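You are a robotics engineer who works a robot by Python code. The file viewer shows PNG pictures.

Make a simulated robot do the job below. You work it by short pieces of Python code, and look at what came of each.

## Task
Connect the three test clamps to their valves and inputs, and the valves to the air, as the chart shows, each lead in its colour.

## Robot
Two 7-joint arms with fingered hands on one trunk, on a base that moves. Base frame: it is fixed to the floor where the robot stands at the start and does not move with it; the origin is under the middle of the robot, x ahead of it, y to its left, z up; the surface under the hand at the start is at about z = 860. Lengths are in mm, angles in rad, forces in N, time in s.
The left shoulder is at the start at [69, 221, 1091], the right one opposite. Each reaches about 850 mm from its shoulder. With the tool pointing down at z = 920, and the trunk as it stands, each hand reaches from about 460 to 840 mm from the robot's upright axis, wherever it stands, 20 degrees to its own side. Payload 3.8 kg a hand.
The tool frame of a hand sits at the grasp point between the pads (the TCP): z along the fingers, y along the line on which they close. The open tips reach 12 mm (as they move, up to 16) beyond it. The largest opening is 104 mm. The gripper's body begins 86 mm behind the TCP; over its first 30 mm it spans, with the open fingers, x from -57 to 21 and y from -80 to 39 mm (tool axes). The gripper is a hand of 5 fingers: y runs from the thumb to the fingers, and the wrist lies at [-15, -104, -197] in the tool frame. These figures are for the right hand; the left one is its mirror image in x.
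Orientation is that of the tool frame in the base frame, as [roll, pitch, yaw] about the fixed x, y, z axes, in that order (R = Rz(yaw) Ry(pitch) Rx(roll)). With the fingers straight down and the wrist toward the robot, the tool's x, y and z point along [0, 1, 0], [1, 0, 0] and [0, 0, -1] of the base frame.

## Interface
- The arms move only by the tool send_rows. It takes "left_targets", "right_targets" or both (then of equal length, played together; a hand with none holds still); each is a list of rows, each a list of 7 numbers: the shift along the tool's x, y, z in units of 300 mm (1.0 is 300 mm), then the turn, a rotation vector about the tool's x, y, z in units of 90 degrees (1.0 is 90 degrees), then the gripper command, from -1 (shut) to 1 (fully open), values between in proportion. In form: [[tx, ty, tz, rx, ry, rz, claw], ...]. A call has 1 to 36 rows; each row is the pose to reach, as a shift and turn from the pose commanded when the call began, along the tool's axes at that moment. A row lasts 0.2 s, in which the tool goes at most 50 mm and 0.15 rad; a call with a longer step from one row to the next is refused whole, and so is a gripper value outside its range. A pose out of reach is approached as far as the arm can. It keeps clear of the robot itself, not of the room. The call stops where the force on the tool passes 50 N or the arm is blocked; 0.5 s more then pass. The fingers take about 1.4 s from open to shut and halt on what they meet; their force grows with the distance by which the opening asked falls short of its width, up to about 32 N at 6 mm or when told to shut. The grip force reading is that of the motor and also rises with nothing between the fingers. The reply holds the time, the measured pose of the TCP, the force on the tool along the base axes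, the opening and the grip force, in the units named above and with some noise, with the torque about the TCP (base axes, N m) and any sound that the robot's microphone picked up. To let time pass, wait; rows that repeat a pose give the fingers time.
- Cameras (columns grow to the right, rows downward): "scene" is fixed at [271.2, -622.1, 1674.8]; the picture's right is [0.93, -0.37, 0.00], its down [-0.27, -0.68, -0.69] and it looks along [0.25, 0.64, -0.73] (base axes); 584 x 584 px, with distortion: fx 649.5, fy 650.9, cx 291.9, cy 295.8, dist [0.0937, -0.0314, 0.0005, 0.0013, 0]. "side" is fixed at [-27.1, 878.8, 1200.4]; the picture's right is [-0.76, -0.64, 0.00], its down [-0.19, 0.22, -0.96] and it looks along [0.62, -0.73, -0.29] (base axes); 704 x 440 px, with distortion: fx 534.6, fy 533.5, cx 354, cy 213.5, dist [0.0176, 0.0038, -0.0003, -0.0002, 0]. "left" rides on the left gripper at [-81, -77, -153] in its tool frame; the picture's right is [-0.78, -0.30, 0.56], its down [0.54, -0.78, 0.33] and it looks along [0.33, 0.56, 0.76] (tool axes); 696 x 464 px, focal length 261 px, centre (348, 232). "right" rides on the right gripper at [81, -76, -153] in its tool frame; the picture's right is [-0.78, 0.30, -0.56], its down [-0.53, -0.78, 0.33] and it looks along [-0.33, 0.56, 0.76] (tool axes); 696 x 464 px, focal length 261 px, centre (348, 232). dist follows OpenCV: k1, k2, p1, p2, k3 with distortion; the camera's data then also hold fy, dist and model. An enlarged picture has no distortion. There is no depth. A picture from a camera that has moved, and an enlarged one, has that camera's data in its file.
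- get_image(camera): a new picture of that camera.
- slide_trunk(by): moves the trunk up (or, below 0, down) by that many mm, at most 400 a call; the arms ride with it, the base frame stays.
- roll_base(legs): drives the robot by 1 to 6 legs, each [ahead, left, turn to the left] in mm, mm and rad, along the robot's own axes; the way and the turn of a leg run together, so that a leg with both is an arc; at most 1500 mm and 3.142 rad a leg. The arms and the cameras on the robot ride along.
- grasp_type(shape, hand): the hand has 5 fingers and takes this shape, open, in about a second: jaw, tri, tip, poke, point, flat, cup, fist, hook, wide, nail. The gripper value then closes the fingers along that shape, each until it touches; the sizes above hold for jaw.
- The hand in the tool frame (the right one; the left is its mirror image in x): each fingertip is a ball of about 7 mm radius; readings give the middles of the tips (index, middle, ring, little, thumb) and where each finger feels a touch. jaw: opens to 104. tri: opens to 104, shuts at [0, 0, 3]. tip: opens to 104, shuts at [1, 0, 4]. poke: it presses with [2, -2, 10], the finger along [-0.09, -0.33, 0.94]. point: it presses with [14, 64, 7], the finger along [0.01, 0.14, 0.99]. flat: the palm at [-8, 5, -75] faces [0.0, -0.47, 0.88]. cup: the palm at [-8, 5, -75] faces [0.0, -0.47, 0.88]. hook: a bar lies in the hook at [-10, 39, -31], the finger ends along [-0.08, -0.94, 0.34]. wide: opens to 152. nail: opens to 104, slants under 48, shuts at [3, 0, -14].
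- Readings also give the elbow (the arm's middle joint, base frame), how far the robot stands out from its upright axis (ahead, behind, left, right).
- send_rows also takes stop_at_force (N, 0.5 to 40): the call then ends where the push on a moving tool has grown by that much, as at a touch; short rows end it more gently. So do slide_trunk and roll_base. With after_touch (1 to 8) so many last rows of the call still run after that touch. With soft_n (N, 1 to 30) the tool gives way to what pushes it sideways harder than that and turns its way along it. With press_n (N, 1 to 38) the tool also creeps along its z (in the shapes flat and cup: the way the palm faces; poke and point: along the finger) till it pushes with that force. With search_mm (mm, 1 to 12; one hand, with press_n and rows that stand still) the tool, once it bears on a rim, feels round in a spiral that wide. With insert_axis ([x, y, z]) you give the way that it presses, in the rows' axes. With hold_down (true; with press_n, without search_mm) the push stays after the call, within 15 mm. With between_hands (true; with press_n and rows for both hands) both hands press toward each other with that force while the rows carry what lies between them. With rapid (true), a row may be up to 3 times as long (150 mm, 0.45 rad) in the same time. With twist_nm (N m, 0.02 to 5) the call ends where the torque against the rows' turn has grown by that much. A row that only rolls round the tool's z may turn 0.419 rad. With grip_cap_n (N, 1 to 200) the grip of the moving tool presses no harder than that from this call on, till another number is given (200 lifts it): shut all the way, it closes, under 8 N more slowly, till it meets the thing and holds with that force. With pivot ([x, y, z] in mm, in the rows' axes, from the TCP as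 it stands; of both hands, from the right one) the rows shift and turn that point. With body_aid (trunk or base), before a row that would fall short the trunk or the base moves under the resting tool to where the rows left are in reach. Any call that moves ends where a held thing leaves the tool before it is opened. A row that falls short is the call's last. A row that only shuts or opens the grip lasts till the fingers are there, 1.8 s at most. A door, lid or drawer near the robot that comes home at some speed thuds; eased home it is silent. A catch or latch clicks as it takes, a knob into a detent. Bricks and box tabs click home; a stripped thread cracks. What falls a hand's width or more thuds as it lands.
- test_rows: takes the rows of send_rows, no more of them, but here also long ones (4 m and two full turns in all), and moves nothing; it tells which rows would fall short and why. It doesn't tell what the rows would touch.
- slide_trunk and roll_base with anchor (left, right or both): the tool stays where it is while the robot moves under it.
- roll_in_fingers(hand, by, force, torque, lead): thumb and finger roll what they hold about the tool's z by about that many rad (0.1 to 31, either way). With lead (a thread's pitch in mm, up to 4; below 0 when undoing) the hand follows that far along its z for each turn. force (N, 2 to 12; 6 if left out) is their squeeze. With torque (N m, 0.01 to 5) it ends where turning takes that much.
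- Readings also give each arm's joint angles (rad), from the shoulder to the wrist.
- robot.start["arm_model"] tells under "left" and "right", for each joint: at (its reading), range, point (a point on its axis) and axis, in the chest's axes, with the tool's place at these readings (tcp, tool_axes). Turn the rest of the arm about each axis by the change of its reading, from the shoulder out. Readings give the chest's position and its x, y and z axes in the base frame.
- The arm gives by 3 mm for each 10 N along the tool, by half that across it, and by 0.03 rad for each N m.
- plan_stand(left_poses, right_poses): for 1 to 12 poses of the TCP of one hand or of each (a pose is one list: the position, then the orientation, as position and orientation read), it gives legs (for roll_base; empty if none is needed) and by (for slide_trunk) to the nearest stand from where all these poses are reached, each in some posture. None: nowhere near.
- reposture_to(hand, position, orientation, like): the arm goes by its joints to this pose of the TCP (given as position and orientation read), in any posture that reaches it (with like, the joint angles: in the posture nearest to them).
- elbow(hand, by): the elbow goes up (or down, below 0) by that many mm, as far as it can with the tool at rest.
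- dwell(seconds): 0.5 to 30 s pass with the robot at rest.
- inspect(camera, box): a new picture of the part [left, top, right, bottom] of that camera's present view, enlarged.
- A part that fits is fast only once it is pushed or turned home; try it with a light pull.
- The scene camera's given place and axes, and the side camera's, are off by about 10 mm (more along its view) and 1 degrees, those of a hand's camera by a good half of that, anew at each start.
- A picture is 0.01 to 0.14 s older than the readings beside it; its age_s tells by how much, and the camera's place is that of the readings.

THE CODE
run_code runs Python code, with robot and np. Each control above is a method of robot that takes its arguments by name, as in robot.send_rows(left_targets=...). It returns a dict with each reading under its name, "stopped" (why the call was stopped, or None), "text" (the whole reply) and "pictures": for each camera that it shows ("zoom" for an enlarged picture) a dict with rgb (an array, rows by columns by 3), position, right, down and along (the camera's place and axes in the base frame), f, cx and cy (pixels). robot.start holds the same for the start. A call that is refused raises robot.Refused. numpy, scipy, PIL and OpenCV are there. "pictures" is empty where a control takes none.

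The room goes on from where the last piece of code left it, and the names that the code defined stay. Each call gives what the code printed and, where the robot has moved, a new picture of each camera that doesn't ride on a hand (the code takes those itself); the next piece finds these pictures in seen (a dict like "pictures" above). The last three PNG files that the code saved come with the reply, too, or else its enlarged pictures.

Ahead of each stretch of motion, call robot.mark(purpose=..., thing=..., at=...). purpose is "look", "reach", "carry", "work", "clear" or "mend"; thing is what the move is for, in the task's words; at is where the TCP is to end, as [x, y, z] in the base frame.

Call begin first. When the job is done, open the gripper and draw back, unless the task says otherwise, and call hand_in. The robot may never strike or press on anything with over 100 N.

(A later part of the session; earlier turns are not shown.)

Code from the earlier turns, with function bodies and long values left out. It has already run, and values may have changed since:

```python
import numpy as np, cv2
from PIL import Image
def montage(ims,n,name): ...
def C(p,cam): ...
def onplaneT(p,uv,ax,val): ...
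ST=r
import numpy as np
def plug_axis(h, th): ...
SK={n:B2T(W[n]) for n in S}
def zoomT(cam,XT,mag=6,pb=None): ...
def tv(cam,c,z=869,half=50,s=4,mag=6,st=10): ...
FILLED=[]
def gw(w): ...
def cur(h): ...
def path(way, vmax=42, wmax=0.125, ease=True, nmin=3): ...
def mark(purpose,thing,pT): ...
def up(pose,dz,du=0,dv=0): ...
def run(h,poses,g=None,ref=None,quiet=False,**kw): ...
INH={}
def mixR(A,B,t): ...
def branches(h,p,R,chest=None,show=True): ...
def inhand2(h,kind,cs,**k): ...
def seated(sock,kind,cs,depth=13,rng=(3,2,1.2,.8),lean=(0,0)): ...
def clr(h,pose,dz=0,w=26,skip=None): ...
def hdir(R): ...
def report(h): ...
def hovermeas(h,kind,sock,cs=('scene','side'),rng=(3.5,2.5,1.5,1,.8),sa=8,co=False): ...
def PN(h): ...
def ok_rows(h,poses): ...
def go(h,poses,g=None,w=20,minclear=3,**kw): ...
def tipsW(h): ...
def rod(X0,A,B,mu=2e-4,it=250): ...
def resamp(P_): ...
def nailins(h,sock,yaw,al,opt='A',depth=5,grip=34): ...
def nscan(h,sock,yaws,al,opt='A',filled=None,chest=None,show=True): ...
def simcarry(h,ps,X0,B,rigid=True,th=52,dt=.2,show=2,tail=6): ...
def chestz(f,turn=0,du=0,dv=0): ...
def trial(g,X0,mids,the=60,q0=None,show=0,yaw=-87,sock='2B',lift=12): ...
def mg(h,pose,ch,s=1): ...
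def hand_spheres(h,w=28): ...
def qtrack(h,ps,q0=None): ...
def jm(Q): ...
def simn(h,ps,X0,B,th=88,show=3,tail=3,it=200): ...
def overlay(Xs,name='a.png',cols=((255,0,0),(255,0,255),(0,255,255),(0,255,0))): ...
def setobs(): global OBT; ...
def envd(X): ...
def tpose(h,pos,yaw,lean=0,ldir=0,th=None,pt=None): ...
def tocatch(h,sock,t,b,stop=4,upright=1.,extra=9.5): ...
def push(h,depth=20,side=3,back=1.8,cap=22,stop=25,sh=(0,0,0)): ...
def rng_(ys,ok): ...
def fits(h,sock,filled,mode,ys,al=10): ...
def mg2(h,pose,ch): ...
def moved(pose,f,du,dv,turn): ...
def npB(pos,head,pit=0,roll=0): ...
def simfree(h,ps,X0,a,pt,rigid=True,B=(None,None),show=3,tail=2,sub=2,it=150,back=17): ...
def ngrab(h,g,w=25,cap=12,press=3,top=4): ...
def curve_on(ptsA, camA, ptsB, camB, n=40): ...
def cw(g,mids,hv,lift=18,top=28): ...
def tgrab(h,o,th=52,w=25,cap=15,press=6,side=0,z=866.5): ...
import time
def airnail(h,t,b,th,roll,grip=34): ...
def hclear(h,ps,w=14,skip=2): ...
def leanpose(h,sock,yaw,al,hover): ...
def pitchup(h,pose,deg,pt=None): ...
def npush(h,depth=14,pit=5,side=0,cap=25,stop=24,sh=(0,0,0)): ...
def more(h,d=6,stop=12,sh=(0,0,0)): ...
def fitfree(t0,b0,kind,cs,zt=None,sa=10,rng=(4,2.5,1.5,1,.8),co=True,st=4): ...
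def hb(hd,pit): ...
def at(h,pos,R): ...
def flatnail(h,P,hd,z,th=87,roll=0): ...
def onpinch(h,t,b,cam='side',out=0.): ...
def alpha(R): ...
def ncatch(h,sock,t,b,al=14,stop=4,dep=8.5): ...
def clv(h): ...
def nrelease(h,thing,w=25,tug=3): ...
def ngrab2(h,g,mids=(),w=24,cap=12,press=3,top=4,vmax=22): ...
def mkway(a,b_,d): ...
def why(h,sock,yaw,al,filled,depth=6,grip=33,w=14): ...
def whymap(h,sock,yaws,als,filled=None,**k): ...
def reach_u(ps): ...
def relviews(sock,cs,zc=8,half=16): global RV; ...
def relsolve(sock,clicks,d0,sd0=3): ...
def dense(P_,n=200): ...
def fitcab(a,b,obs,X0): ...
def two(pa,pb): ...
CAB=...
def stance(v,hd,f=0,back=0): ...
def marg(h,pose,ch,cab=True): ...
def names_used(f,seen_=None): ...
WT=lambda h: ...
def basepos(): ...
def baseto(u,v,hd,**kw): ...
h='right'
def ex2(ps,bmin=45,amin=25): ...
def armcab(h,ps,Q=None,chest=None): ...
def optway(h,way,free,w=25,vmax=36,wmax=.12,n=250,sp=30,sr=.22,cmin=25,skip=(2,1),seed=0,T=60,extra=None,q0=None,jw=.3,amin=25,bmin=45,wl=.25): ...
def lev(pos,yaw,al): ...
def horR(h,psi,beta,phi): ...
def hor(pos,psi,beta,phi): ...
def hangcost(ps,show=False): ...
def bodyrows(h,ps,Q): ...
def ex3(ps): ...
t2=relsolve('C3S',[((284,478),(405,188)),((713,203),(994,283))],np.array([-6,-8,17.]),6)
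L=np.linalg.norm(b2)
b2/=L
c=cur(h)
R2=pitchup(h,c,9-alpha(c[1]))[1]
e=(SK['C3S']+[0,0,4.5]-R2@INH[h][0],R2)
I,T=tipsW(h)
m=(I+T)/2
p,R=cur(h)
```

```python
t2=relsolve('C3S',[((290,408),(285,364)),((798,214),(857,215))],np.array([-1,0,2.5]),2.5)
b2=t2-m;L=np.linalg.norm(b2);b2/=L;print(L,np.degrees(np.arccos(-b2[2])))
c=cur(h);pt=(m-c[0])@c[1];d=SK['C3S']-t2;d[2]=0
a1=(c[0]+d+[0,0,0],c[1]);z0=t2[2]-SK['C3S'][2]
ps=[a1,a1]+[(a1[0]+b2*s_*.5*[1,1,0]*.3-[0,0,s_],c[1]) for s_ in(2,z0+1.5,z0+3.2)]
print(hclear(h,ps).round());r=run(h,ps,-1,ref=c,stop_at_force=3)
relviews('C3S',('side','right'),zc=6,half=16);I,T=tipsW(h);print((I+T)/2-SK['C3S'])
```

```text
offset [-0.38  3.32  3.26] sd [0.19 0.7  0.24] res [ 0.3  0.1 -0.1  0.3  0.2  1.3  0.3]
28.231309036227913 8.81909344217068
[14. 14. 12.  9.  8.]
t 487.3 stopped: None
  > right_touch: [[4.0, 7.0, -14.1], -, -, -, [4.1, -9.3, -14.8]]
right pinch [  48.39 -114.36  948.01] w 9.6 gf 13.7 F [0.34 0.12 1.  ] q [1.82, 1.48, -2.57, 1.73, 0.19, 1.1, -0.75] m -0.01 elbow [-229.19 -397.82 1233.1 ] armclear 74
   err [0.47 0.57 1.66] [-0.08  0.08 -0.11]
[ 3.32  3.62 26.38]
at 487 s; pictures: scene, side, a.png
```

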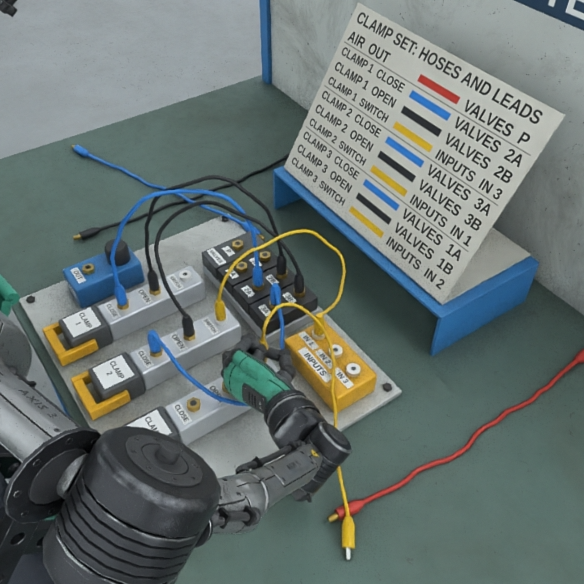

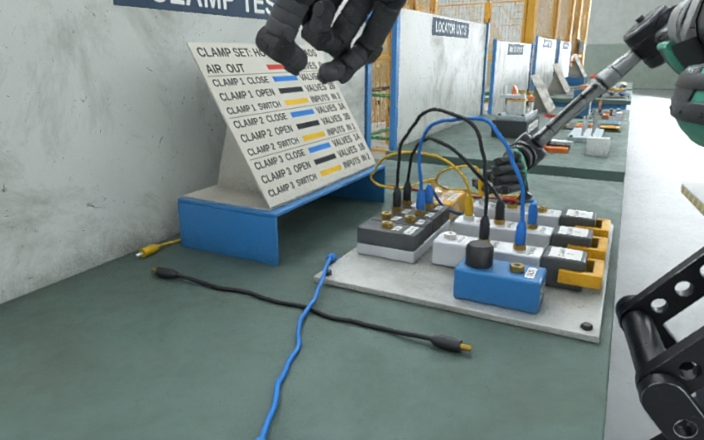

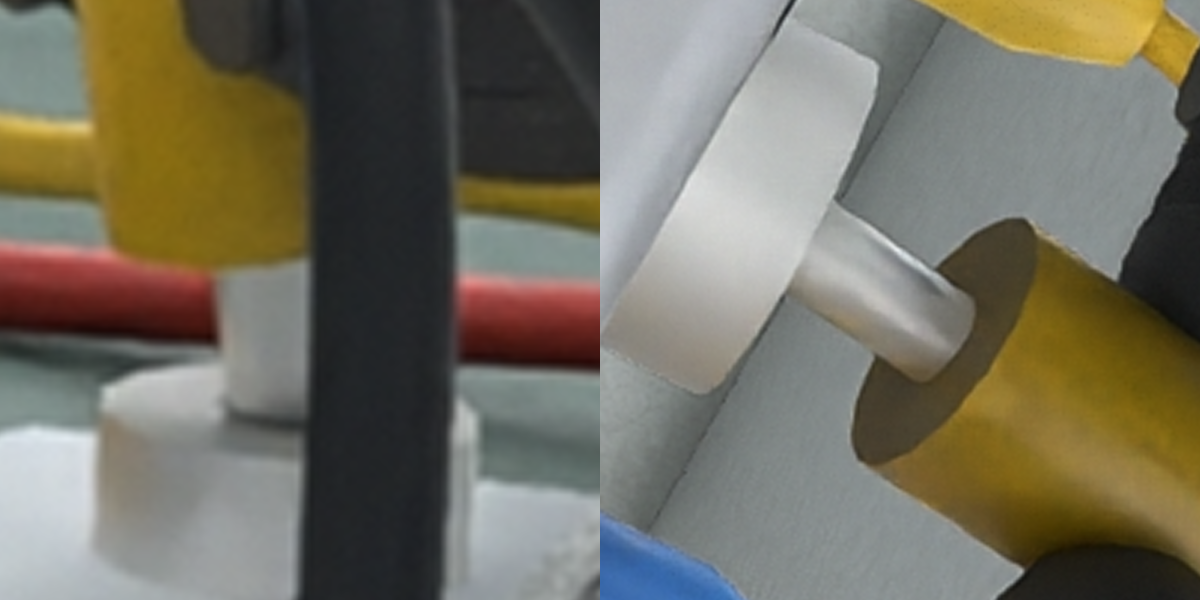

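```python
c=cur(h);e=pitchup(h,(c[0]+[-3.6,-4.2,-5.5],c[1]),6,pt)
ps=[(c[0]+(e[0]-c[0])*f+[0,0,-1.0*(f<1)],mixR(c[1],e[1],f)) for f in(.25,.5,.75,1)]
ps=[(p+R@pt-R@pt,R) for p,R in ps]
r=run(h,ps,-1,ref=c,stop_at_force=5)
relviews('C3S',('side','right'),zc=10,half=20);I,T=tipsW(h);print((I+T)/2-SK['C3S'])
```

```text
t 488.6 stopped: stopped in row 4 (right hand): the force on the tool changed by as much as was asked; the commanded pose now lies on the row's line, as far along as the tool got
  > right_touch: [[3.1, 6.7, -13.8], -, -, -, [3.5, -9.1, -14.7]]
right pinch [  47.55 -115.11  943.14] w 9.8 gf 13.4 F [-1.34  0.84  1.6 ] q [1.85, 1.51, -2.57, 1.76, 0.1, 1.05, -0.63] m -0.00 elbow [-236.54 -398.81 1231.5 ] armclear 82
   err [2.74 3.4  2.49] [ 1.42 -1.31  0.28]
[ 2.45  3.28 24.17]
at 489 s; pictures: scene, side, a.png
```

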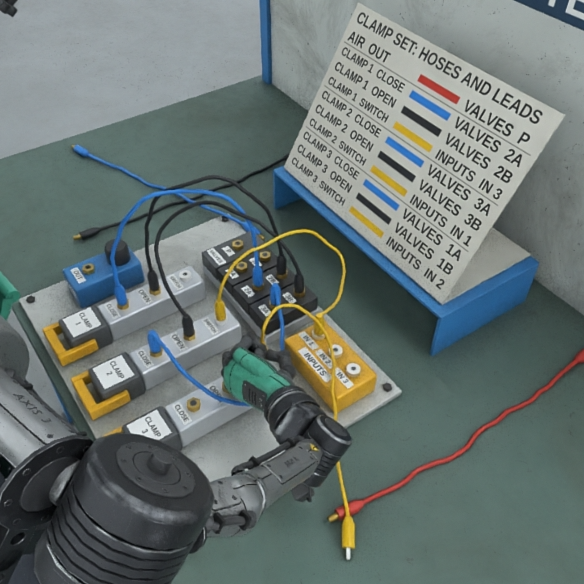

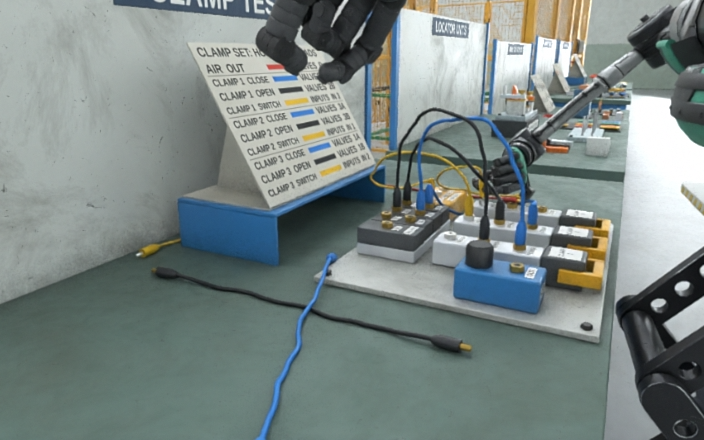

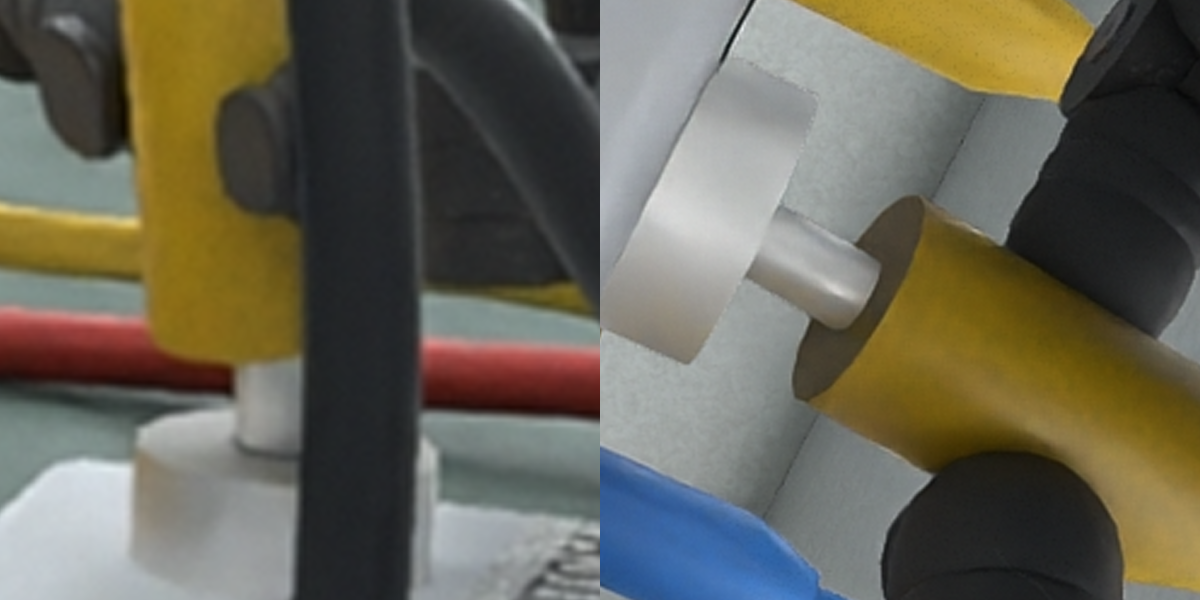

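```python
r=npush(h,16,6,side=2.4,stop=22,sh=(-2.4,-2.8,-.5))
relviews('C3S',('side','right'),zc=12,half=24)
```

```text
clear [4.37]
t 490.7 stopped: None
  > right_touch: [[2.9, 7.1, -13.8], -, -, -, [1.4, -7.8, -15.2]]
  > heard: snap
right pinch [  46.51 -118.77  929.16] w 8.8 gf 25.2 F [-2.29  2.41 15.5 ] q [1.84, 1.53, -2.52, 1.77, -0.01, 1.0, -0.48] m 0.05 elbow [-241.5  -399.76 1226.4 ] armclear 87
   err [-0.12  1.09  4.41] [ 0.13  0.16 -0.32]
[2.4, 11.5, -14.3] [1.4, -12.6, -16.1]
at 491 s; pictures: scene, side, a.png
```

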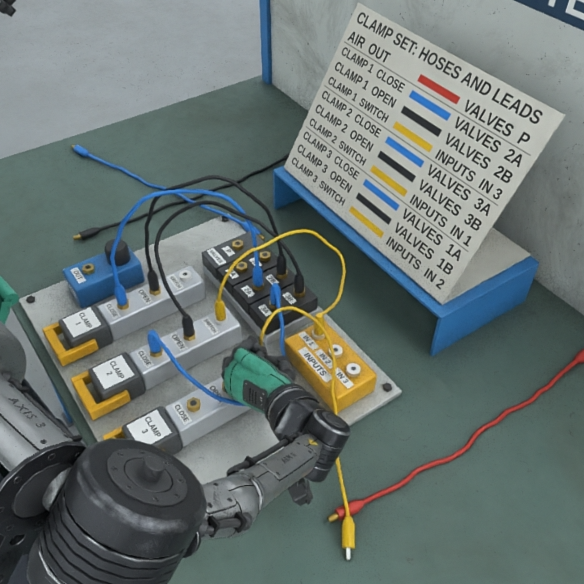

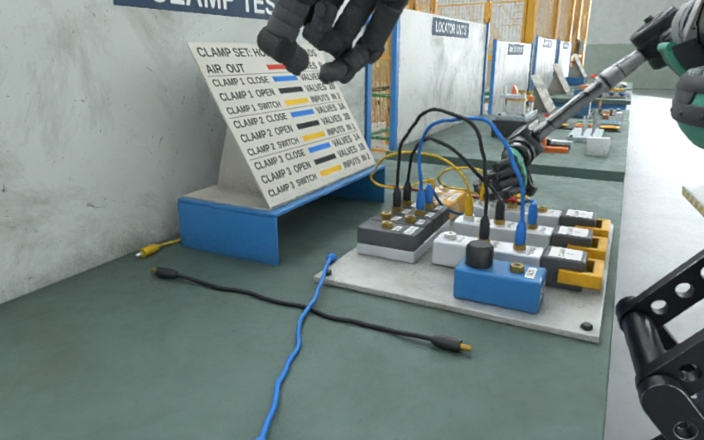

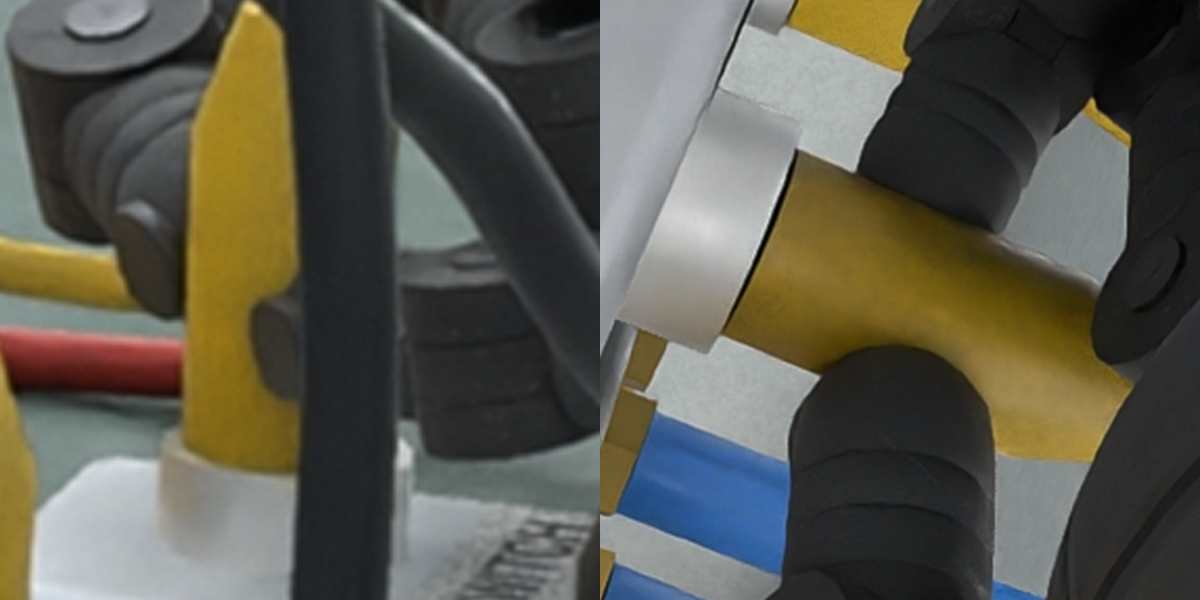

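```python
r=nrelease(h,'yellow lead in clamp 3 SWITCH',w=22,tug=2.5);FILLED.append('C3S')
sc=C(seen['scene'],'scene');t0=onplaneT(sc,np.array([348,559.]),2,866);t1=onplaneT(sc,np.array([347,516.]),2,874);print(t0,t1)
PT,PB_=fitfree(t0,t0-t1,'yellow',('scene',),860.3,sa=10,st=6)
Image.fromarray(tv('scene',(0,-385),half=70,s=4,mag=5)).save('a.png')
zs=zoomT('side',[80,-150,960],4);Image.fromarray(zs['rgb']).save('b.png')
```

```text
t 492.8 stopped: None
  > left_mean force: [-0.33, -0.04, -0.22]
  > right_mean force: [-0.7, -1.89, 0.64]
  > right_touch: [-, [-9.3, 3.2, -24.4], -, -, -]
right pinch [  47.07 -121.07  929.54] w 22.3 gf 0.1 F [-1.1  -2.82  1.2 ] q [1.84, 1.54, -2.51, 1.78, -0.03, 1.0, -0.46] m 0.06 elbow [-243.24 -400.98 1227.2 ] armclear 88
   err [ 0.69 -3.39 -6.51] [-0.24  0.08  0.13]
[ -14.96 -402.37  866.  ] [  14.39 -362.14  874.  ]
tip [ -14.94 -402.32  865.58] pinch [   5.89 -376.07  871.31] heading -128.4 pitch 9.7 [43] [0.24 0.24 0.56 0.23 1.17]
at 493 s; pictures: scene, side, m.png, a.png, b.png
```

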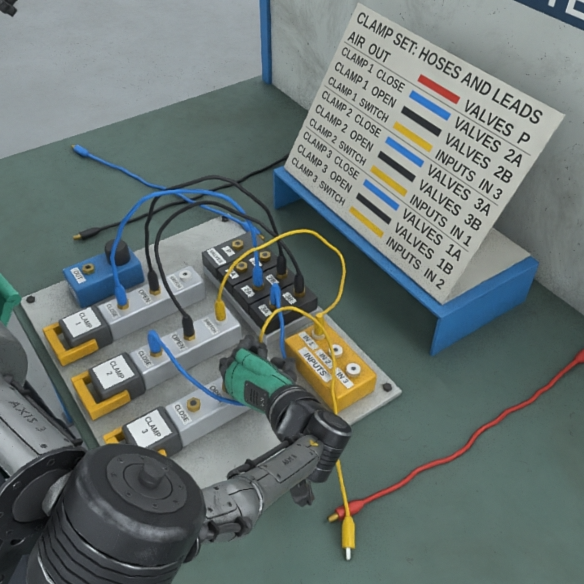

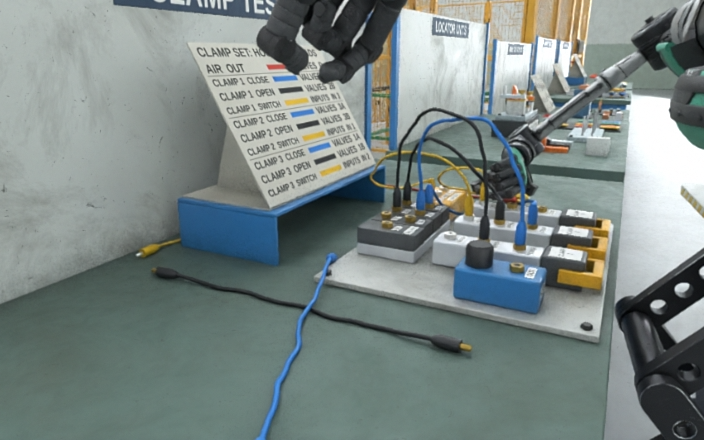

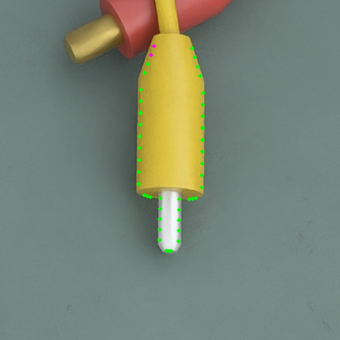

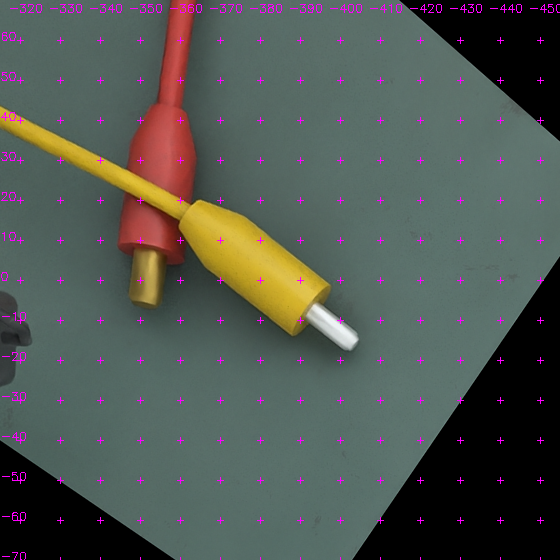

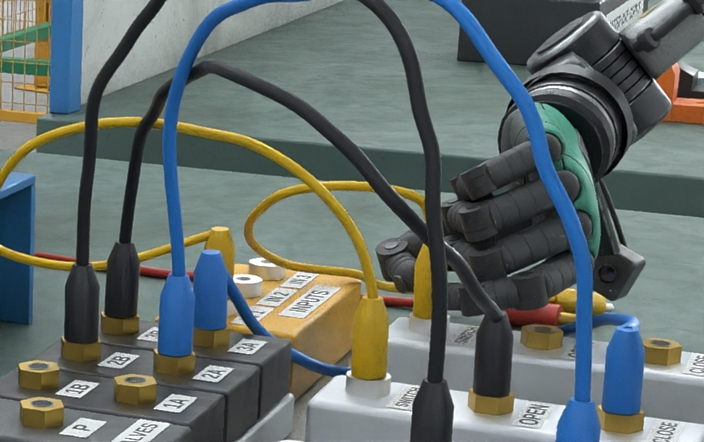

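```python
sc=C(seen['scene'],'scene')
KY2=fitcab('C3S',PT-PB_*49,[(sc,[(262,338),(264,320),(274,309),(290,307),(310,316),(324,338),(331,370),(335,410),(339,460),(346,515)],1),(zs,[(424,245),(424,210),(400,190),(340,185),(280,195),(250,222),(255,252),(300,268),(380,280),(470,290),(550,298)],1)],[SK['C3S']+[0,0,36],(50,-125,990),(110,-140,990),(130,-200,950),(90,-270,905),PT-PB_*49])
CAB.append(KY2);setobs()
g=airnail(h,PT,PB_,78,-1.5,31);print(alpha(g[1]));clr(h,g,w=22);branches(h,*g)
c=cur(h);pre=(g[0]-g[1][:,2]*32,g[1])
way=[c,(c[0]-c[1][:,2]*36+[0,0,8],c[1]),at(h,(-25,-225,990),mixR(c[1],g[1],.3)),at(h,(-20,-345,965),mixR(c[1],g[1],.85)),pre]
ps=optway(h,way,[2,3],w=22,n=150,skip=(3,1),jw=.35,sp=20,T=40)
```

```text
C3S [  15.09 -364.49  873.83] rms 1.3 [[57, -110, 987], [103, -106, 980], [121, -147, 969], [108, -194, 966], [90, -232, 910], [63, -275, 899], [36, -319, 888]]
87.262489687617
clear env 3 table [  3. -30. -15.] | nuts 148 [-47.  20. -84.] | plugs 175 [-47.  20. -84.]
   q6+1 0.39 [1.48, 1.29, -2.03, 1.13, -1.01, 1.61, 0.51] elbow [-174.7  -374.93 1216.73]
   q6-1 0.37 [1.48, 1.29, -2.03, 1.13, 2.14, -1.61, -2.63] elbow [-174.7  -374.93 1216.73]
opt: 150 tries J 5.3 rows 15 jm 0.25 clear 31 jump 0.67 armcab 104 body 228 qend [1.12, 1.36, -1.45, 1.2, -1.18, 1.76, 0.6] [[-0.4, 0.7, 0.0, -0.0, -0.4, 0.8], [0.1, 0.0, -0.5, 0.4, 0.0, 0.0]] (True, 'every row is in reach')
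at 493 s; pictures: scene, side
```

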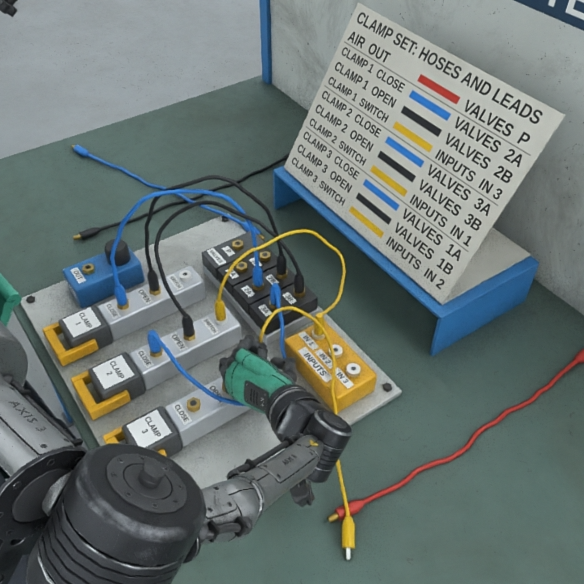

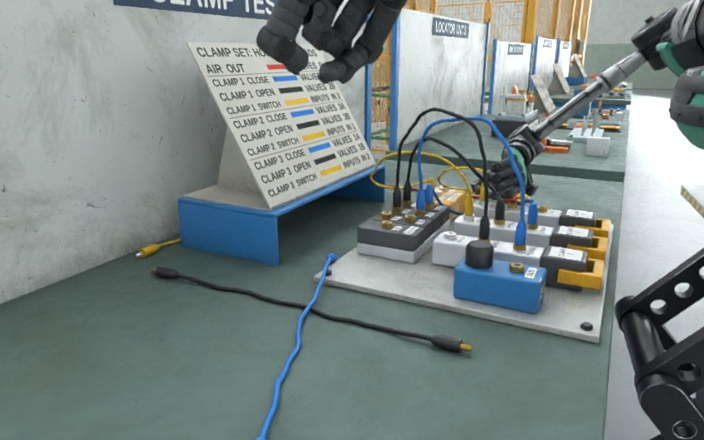

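```python
mark('reach','yellow lead for input IN 2',g[0])
r=go(h,ps,gw(22),w=22,minclear=-5)
t,b,tl0=seated('C3S','yellow',('scene','side'))
p=robot.get_image(camera='right')['pictures']['right'];Image.fromarray(cv2.resize(p['rgb'],None,fx=1.5,fy=1.5)).save('a.png')
PT2,PB2=fitfree(PT,PB_,'yellow',('scene','right','side'),860.3,sa=10,st=6)
```

```text
15 rows; min: hand 18@0, plugs 0@0, arm 91@0, other 490@14, body 228@3, joint% 25@14 cl2  jump 1.29 qend [1.12, 1.36, -1.45, 1.2, -1.18, 1.76, 0.6]
t 497.0 stopped: None
right pinch [   6.   -375.38  887.  ] w 21.5 gf 0.1 F [-0.51  0.02  0.4 ] q [1.37, 1.36, -1.76, 1.2, -1.11, 1.72, 0.59] m 0.28 elbow [-192.89 -382.81 1214.4 ] armclear 171
   err [0.35 0.75 2.5 ] [ 0.   -0.02  0.04]
C3S depth 13.1 lean [-0.2  -3.93] edges [32, 19] sd [0.12 0.22 0.27 0.34 0.5 ]
tip [ -15.17 -402.83  866.3 ] pinch [   5.17 -376.56  873.52] heading -127.8 pitch 12.3 [43, 39, 25] [0.11 0.14 0.13 0.16 0.2 ]
at 497 s; pictures: scene, side, a.png, m.png
```

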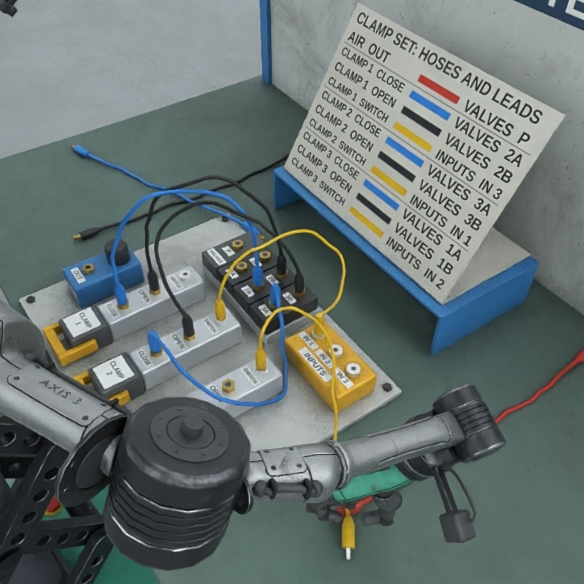

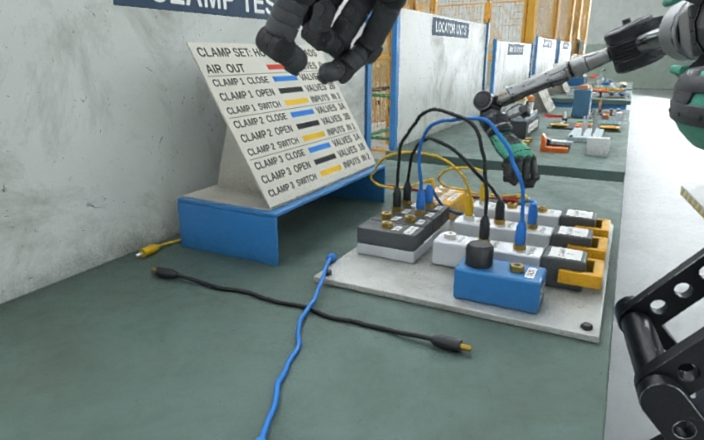

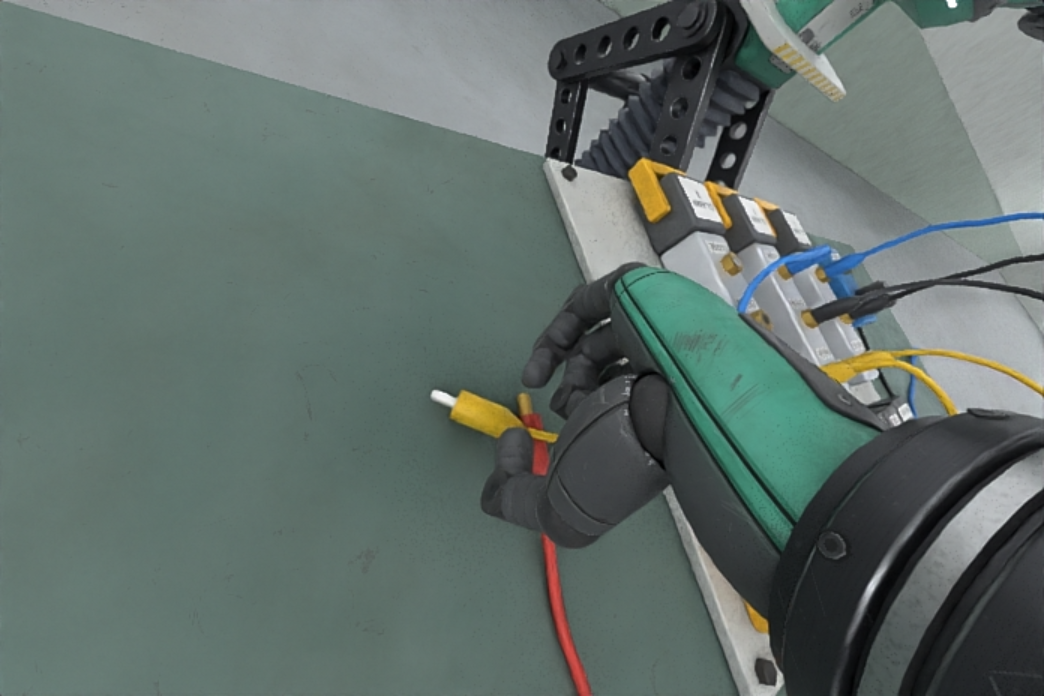

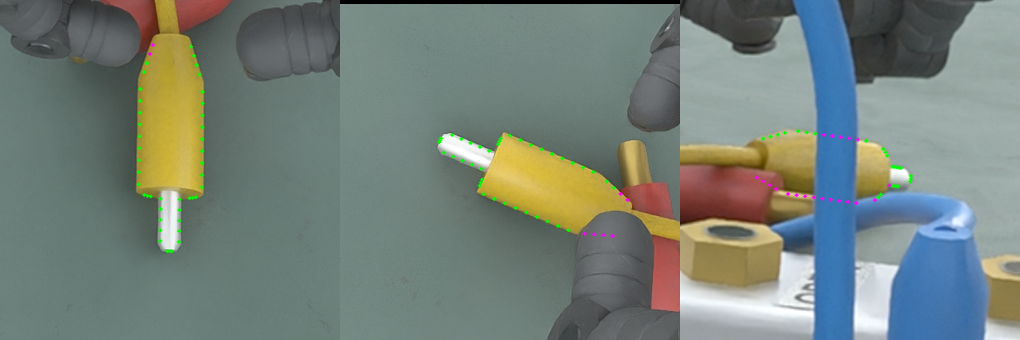

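```python
PT,PB_=PT2,PB2
def airgrab(h,t,b,th,roll=0,grip=32,w=22,cap=12,deep=.8):
    g=airnail(h,t,b,th,roll,grip);g=(g[0]+g[1][:,2]*deep,g[1]);c=cur(h)
    r=run(h,path([c,g],vmax=10,nmin=3),g=gw(w),ref=c,stop_at_force=6)
    c=cur(h);I,T=tipsW(h);e=(t-b*grip+g[1][:,2]*deep)-(I+T)/2;print('   off',e@g[1])
    r=run(h,[(c[0]+e*.8,c[1])]*4,g=[gw(w),-1,-1,-1],ref=c,grip_cap_n=cap);f=np.array(ST[h+'_fingertips']);print('   tips',f[0],f[4]);return r
r=airgrab(h,PT,PB_,79,-1.5,31.5)
p,R=cur(h);INH[h]=((PT-p)@R,PB_@R)
t,b,tl=inhand2(h,'yellow',('scene','side','right'));report(h);montage(tl,len(tl),'m.png')
whymap(h,'IN2',range(15,105,10),(10,14,18))
```

```text
t 499.1 stopped: None
  > right_touch: [-, [-9.2, 3.8, -24.5], -, -, -]
right pinch [   5.49 -376.18  852.6 ] w 21.5 gf 0.1 F [-0.12 -0.49  0.2 ] q [1.29, 1.33, -1.77, 1.14, -1.05, 1.64, 0.48] m 0.37 elbow [-188.4  -379.99 1205.7 ] armclear 139
   err [ 1.   -0.36 -1.46] [-0.09 -0.   -0.33]
   off [ 0.36  1.02 -1.29]
t 501.1 stopped: None
  > left_mean force: [-0.08, 0.03, -0.07]
  > right_mean force: [-0.12, -0.35, 0.18]
  > right_touch: [[3.7, 7.0, -13.3], -, -, -, [4.2, -7.7, -15.4]]
right pinch [   4.66 -375.77  853.8 ] w 9.4 gf 11.9 F [-0.44  0.31 -0.1 ] q [1.29, 1.34, -1.77, 1.15, -1.06, 1.64, 0.48] m 0.37 elbow [-189.35 -382.64 1210.3 ] armclear 140
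   err [-0.01  0.17  0.16] [0. 0. 0.]
   tips [  4.1  11.1 -13.3] [  2.6 -13.7 -15.7]
tip [ -13.05 -406.75  868.67] moved in hand [ 2.12 -3.92  2.37] lean [-28.83 -48.16] edges [37, 0, 33] sd [0.53 0.5  1.67 0.24 0.53]
in hand: theta 79.7 skew -7.0 pinch from tip 31.8 lateral 0.3 outward -3.2
IN2 15   -2 plug  #3  |   -2 plug  #3  |   -2 plug  #3 
IN2 25    4 plug  #3  |    4 plug  #3  |    4 plug  #3 
IN2 35    9 table #48 |   10 plug  #3  |   10 plug  #3 
IN2 45    9 table #48 |   16 plug  #3  |   16 plug  #3 
IN2 55    9 table #48 |   21 plug  #2  |   21 plug  #2 
IN2 65    9 table #48 |   21 table #48 |   23 plug  #0 
IN2 75    9 table #48 |   21 table #48 |   26 plug  #0 
IN2 85    9 table #48 |   21 table #48 |   27 inputs#3 
IN2 95    9 table #48 |   21 table #48 |   27 inputs#3
at 501 s; pictures: scene, side, m.png
```

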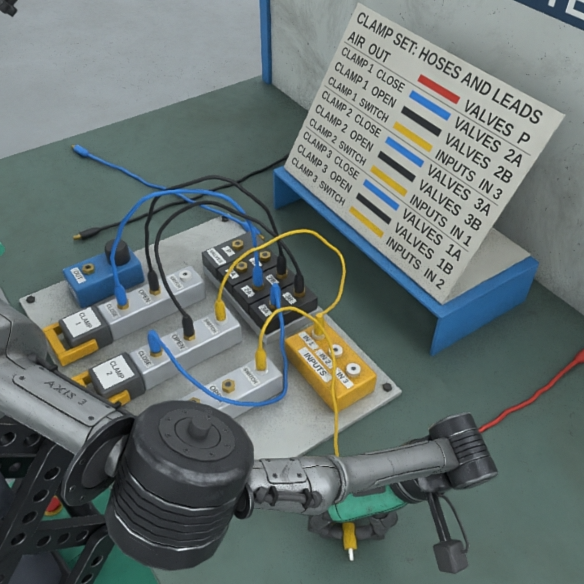

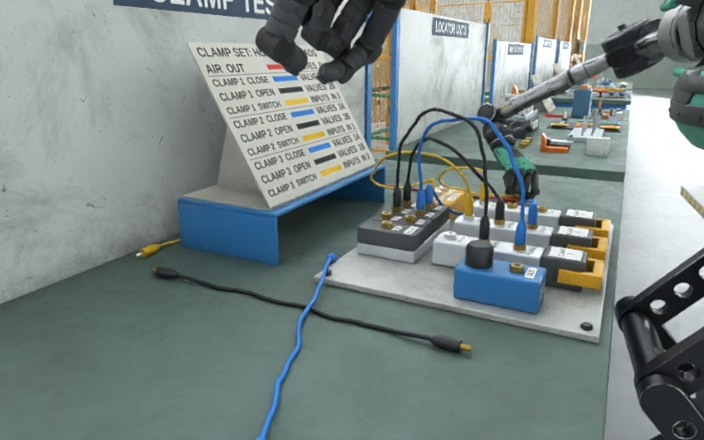

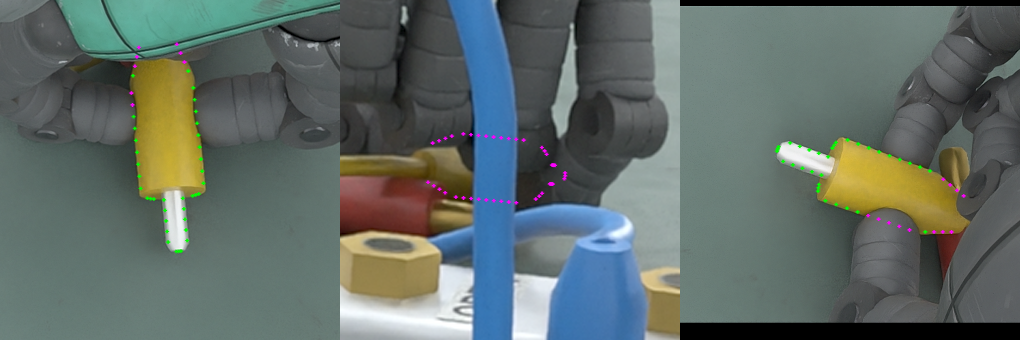

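```python
CAB.pop();setobs()
c=cur(h);INH[h]=(np.array([34.5,-3.5,-9.]),plug_axis(h,np.radians(80)))
hv=leanpose(h,'IN2',56,15,12)
way=[c,up(c,24),at(h,(70,-345,975),mixR(c[1],hv[1],.5)),at(h,(135,-255,1000),mixR(c[1],hv[1],.92)),up(hv,14),hv]
ps=optway(h,way,[2,3],w=14,vmax=26,wmax=.11,n=120,sp=10,sr=.12,skip=(2,3),T=40)
mark('carry','yellow lead to input IN 2',hv[0])
r=go(h,ps,-1,w=14,ref=c)
time.sleep(1.5)
t,b=hovermeas(h,'yellow','IN2',cs=('scene','side'),co=True,sa=12)
relviews('IN2',('side','right'),zc=10,half=18)
```

```text
opt: 120 tries J 4.9 rows 18 jm 0.32 clear 49 jump 0.14 armcab 218 body 297 qend [1.12, 1.2, -1.55, 1.16, -0.16, 1.46, -0.31] [[-0.2, 0.6, -0.1, -0.4, -0.6, 0.0], [-0.3, -0.3, -0.7, -1.3, 0.0, 0.4]] (True, 'every row is in reach')
18 rows; min: hand 12@0, plugs 18@17, arm 101@17, other 485@17, body 297@17, joint% 32@4 table  jump 0.14 qend [1.12, 1.2, -1.55, 1.16, -0.16, 1.46, -0.31]
t 505.2 stopped: None
  > right_touch: [[3.2, 7.4, -13.1], -, -, -, [4.5, -9.2, -15.3]]
right pinch [ 149.42 -146.43  959.71] w 9.5 gf 12.1 F [ 0.22 -0.36 -0.1 ] q [1.21, 1.2, -1.67, 1.16, -0.11, 1.45, -0.34] m 0.55 elbow [-155.47 -361.07 1185.5 ] armclear 101
   err [-0.88  1.25 -0.87] [0.06 0.19 0.28]
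in hand: theta 87.9 skew -6.2 pinch from tip 30.7 lateral -1.0 outward -0.9
tip-socket [-1.71 -4.35 12.6 ] lean [ -2.08 -13.97] edges [0, 25, 30] sd [0.58 1.81 0.49 0.69 0.39] [array([-1.65, -0.94, -0.15])]
at 505 s; pictures: scene, side, m.png, a.png
```

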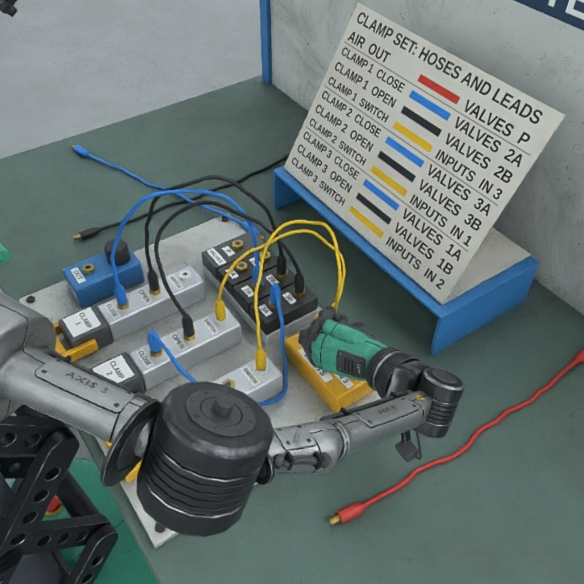

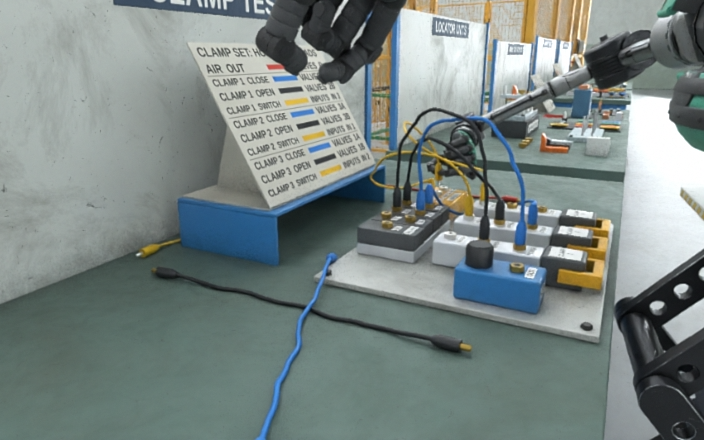

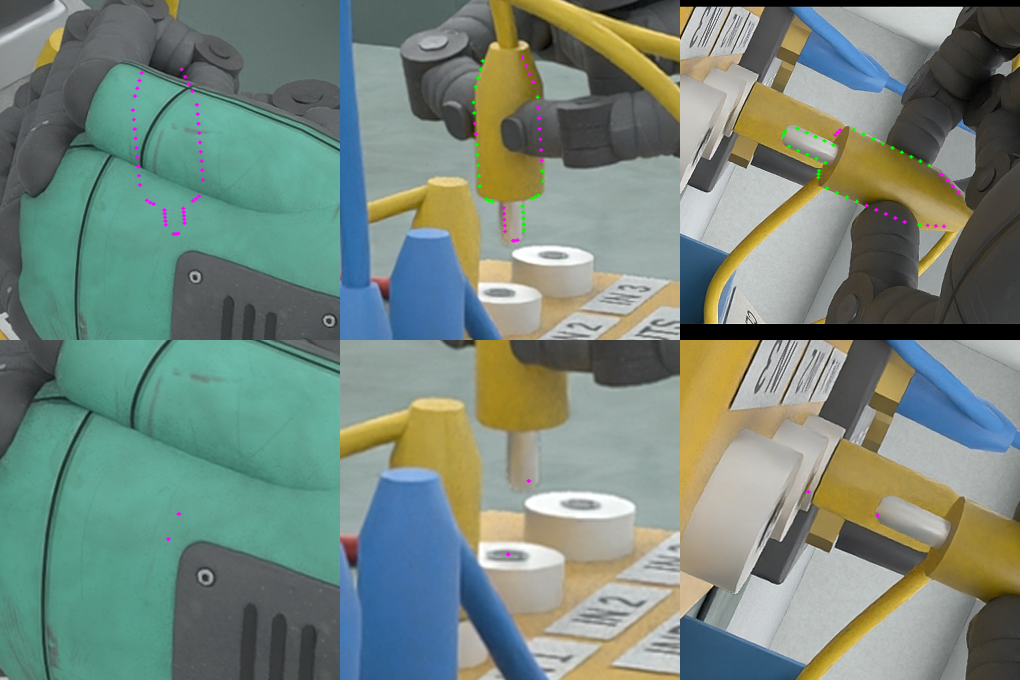

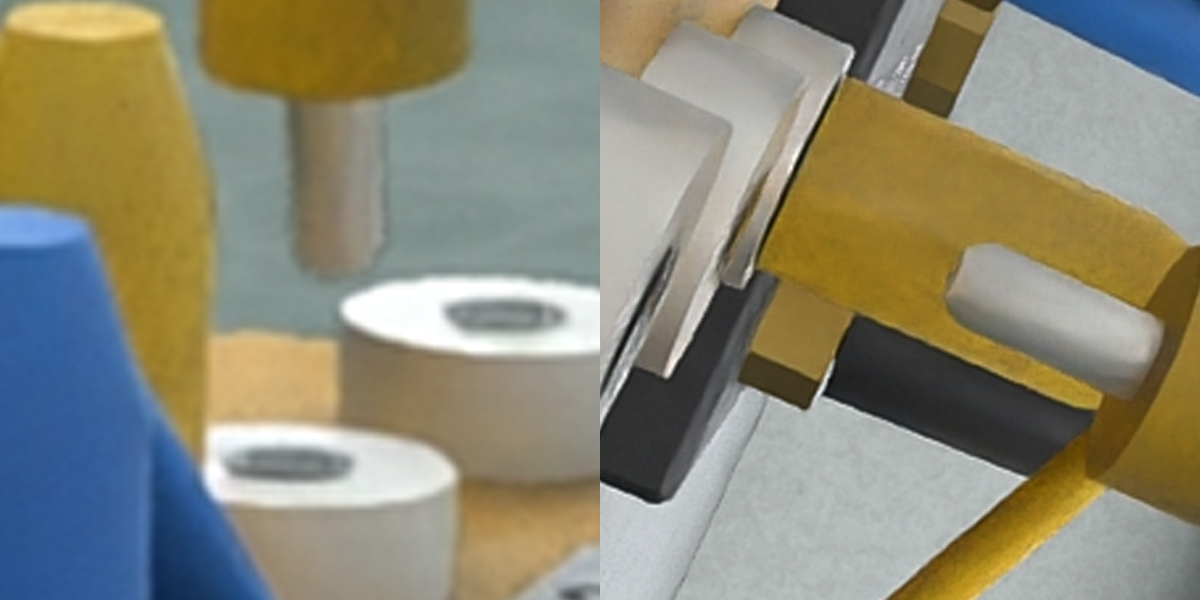

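```python
def enter(h,sock,t2,al0=None,al=15,stop=4,dep=7,L=None):
    c=cur(h);I,T=tipsW(h);m=(I+T)/2;b2=t2-m;L=np.linalg.norm(b2);b2/=L;pt=(m-c[0])@c[1];tt=(t2-c[0])@c[1];INH[h]=(tt,b2@c[1])
    R1=c[1] if al0 is None else pitchup(h,c,al0-alpha(c[1]))[1];b1=R1@INH[h][1];print('L %.1f lean now'%L,np.degrees(b2[:2]).round(1),'at entry',np.degrees(b1[:2]).round(1))
    a1=(SK[sock]+[0,0,3]-R1@tt,R1);ps=path([c,up(a1,1.5),a1],vmax=5,wmax=.03,nmin=2)+[up(a1,-2.5),up(a1,-4.5)];e0=up(a1,-6.3);ps.append(e0)
    R2=pitchup(h,e0,max(0,al-alpha(R1)),pt)[1];e1=(SK[sock]+[0,0,L-dep]-R2@pt,R2)
    p0=e0[0]+R1@pt;p1=e1[0]+R2@pt
    for f,fz in((.35,.15),(.7,.4),(1,.7),(1,1)):Rf=mixR(R1,R2,f);ps.append((np.r_[(p0+(p1-p0)*f)[:2],(p0+(p1-p0)*fz)[2]]-Rf@pt,Rf))
    print('clear',hclear(h,ps).round());r=run(h,ps,g=-1,ref=c,stop_at_force=stop);I,T=tipsW(h);print('pinch over socket',(I+T)/2-SK[sock]);return r
t2=relsolve('IN2',[((289,464),(338,266)),((737,228),(955,277))],t-SK['IN2'])
mark('work','yellow lead into input IN 2',cur(h)[0]-[0,0,25])
r=enter(h,'IN2',t2,al0=10.5,al=15,stop=4.5)
relviews('IN2',('side','right'),zc=12,half=22)
```

```text
offset [-2.57  0.49 12.83] sd [0.23 0.85 0.24] res [ 0.1 -0.7 -0.7 -0.3 -0.3  1.6  0.1]
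L 29.5 lean now [-3.1 -7.6] at entry [-0.6 -3.9]
clear [19. 20. 19. 19. 18. 15. 13. 11. 15. 19. 20. 19.]
t 508.7 stopped: stopped in row 12 (right hand): the force on the tool changed by as much as was asked; the commanded pose now lies on the row's line, as far along as the tool got
  > right_touch: [[3.6, 8.2, -13.5], -, -, -, [2.9, -8.7, -15.0]]
right pinch [ 149.78 -150.84  943.51] w 9.5 gf 12.4 F [0.53 0.9  2.8 ] q [1.17, 1.16, -1.67, 1.1, -0.11, 1.47, -0.37] m 0.54 elbow [-150.81 -355.92 1179.2 ] armclear 85
   err [-0.58  0.01  3.31] [-0.38 -0.38  0.12]
pinch over socket [ 0.03  0.43 27.27]
at 509 s; pictures: scene, side, a.png
```

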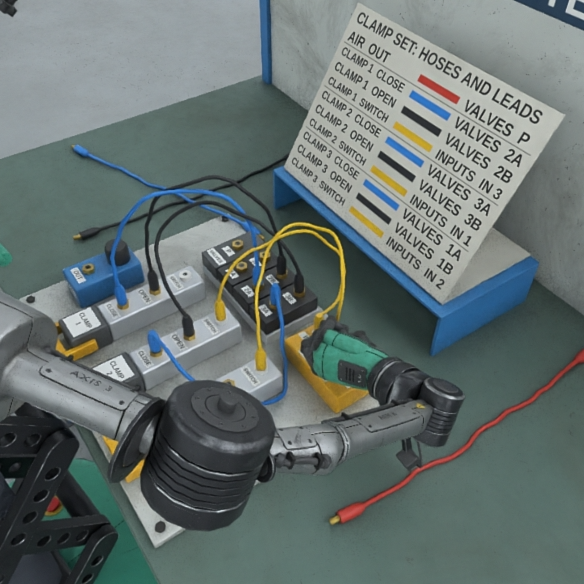

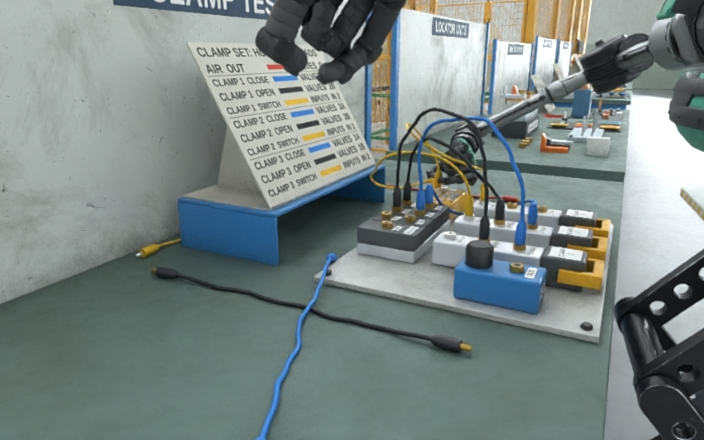

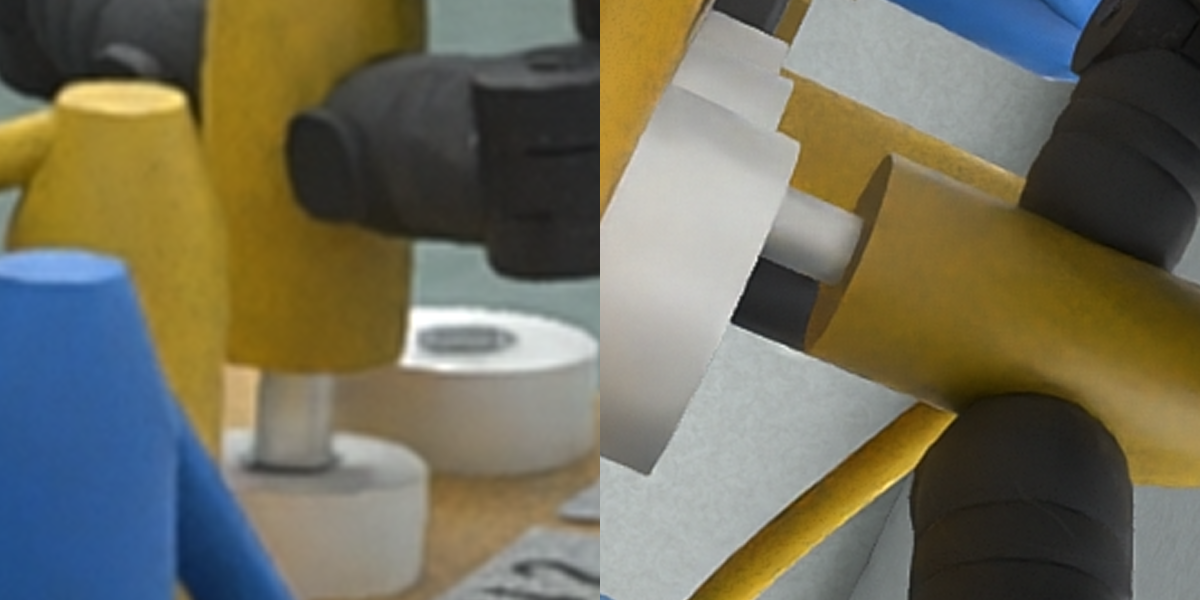

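```python
r=npush(h,17,5,side=2.4,stop=22,sh=(1.2,0,-.5))
relviews('IN2',('side','right'),zc=12,half=24)
```

```text
clear [5.5]
t 510.8 stopped: None
  > right_touch: [[2.5, 7.7, -14.5], -, -, -, [1.3, -8.3, -15.9]]
  > heard: snap
right pinch [ 152.32 -151.65  930.22] w 9.7 gf 25.4 F [-3.73  3.69 14.5 ] q [1.18, 1.13, -1.68, 1.06, -0.16, 1.46, -0.31] m 0.54 elbow [-148.43 -349.1  1174.4 ] armclear 87
   err [-0.46  0.81  5.76] [0.62 0.18 0.02]
[2.3, 11.0, -13.9] [0.7, -13.3, -14.8]
at 511 s; pictures: scene, side, a.png
```

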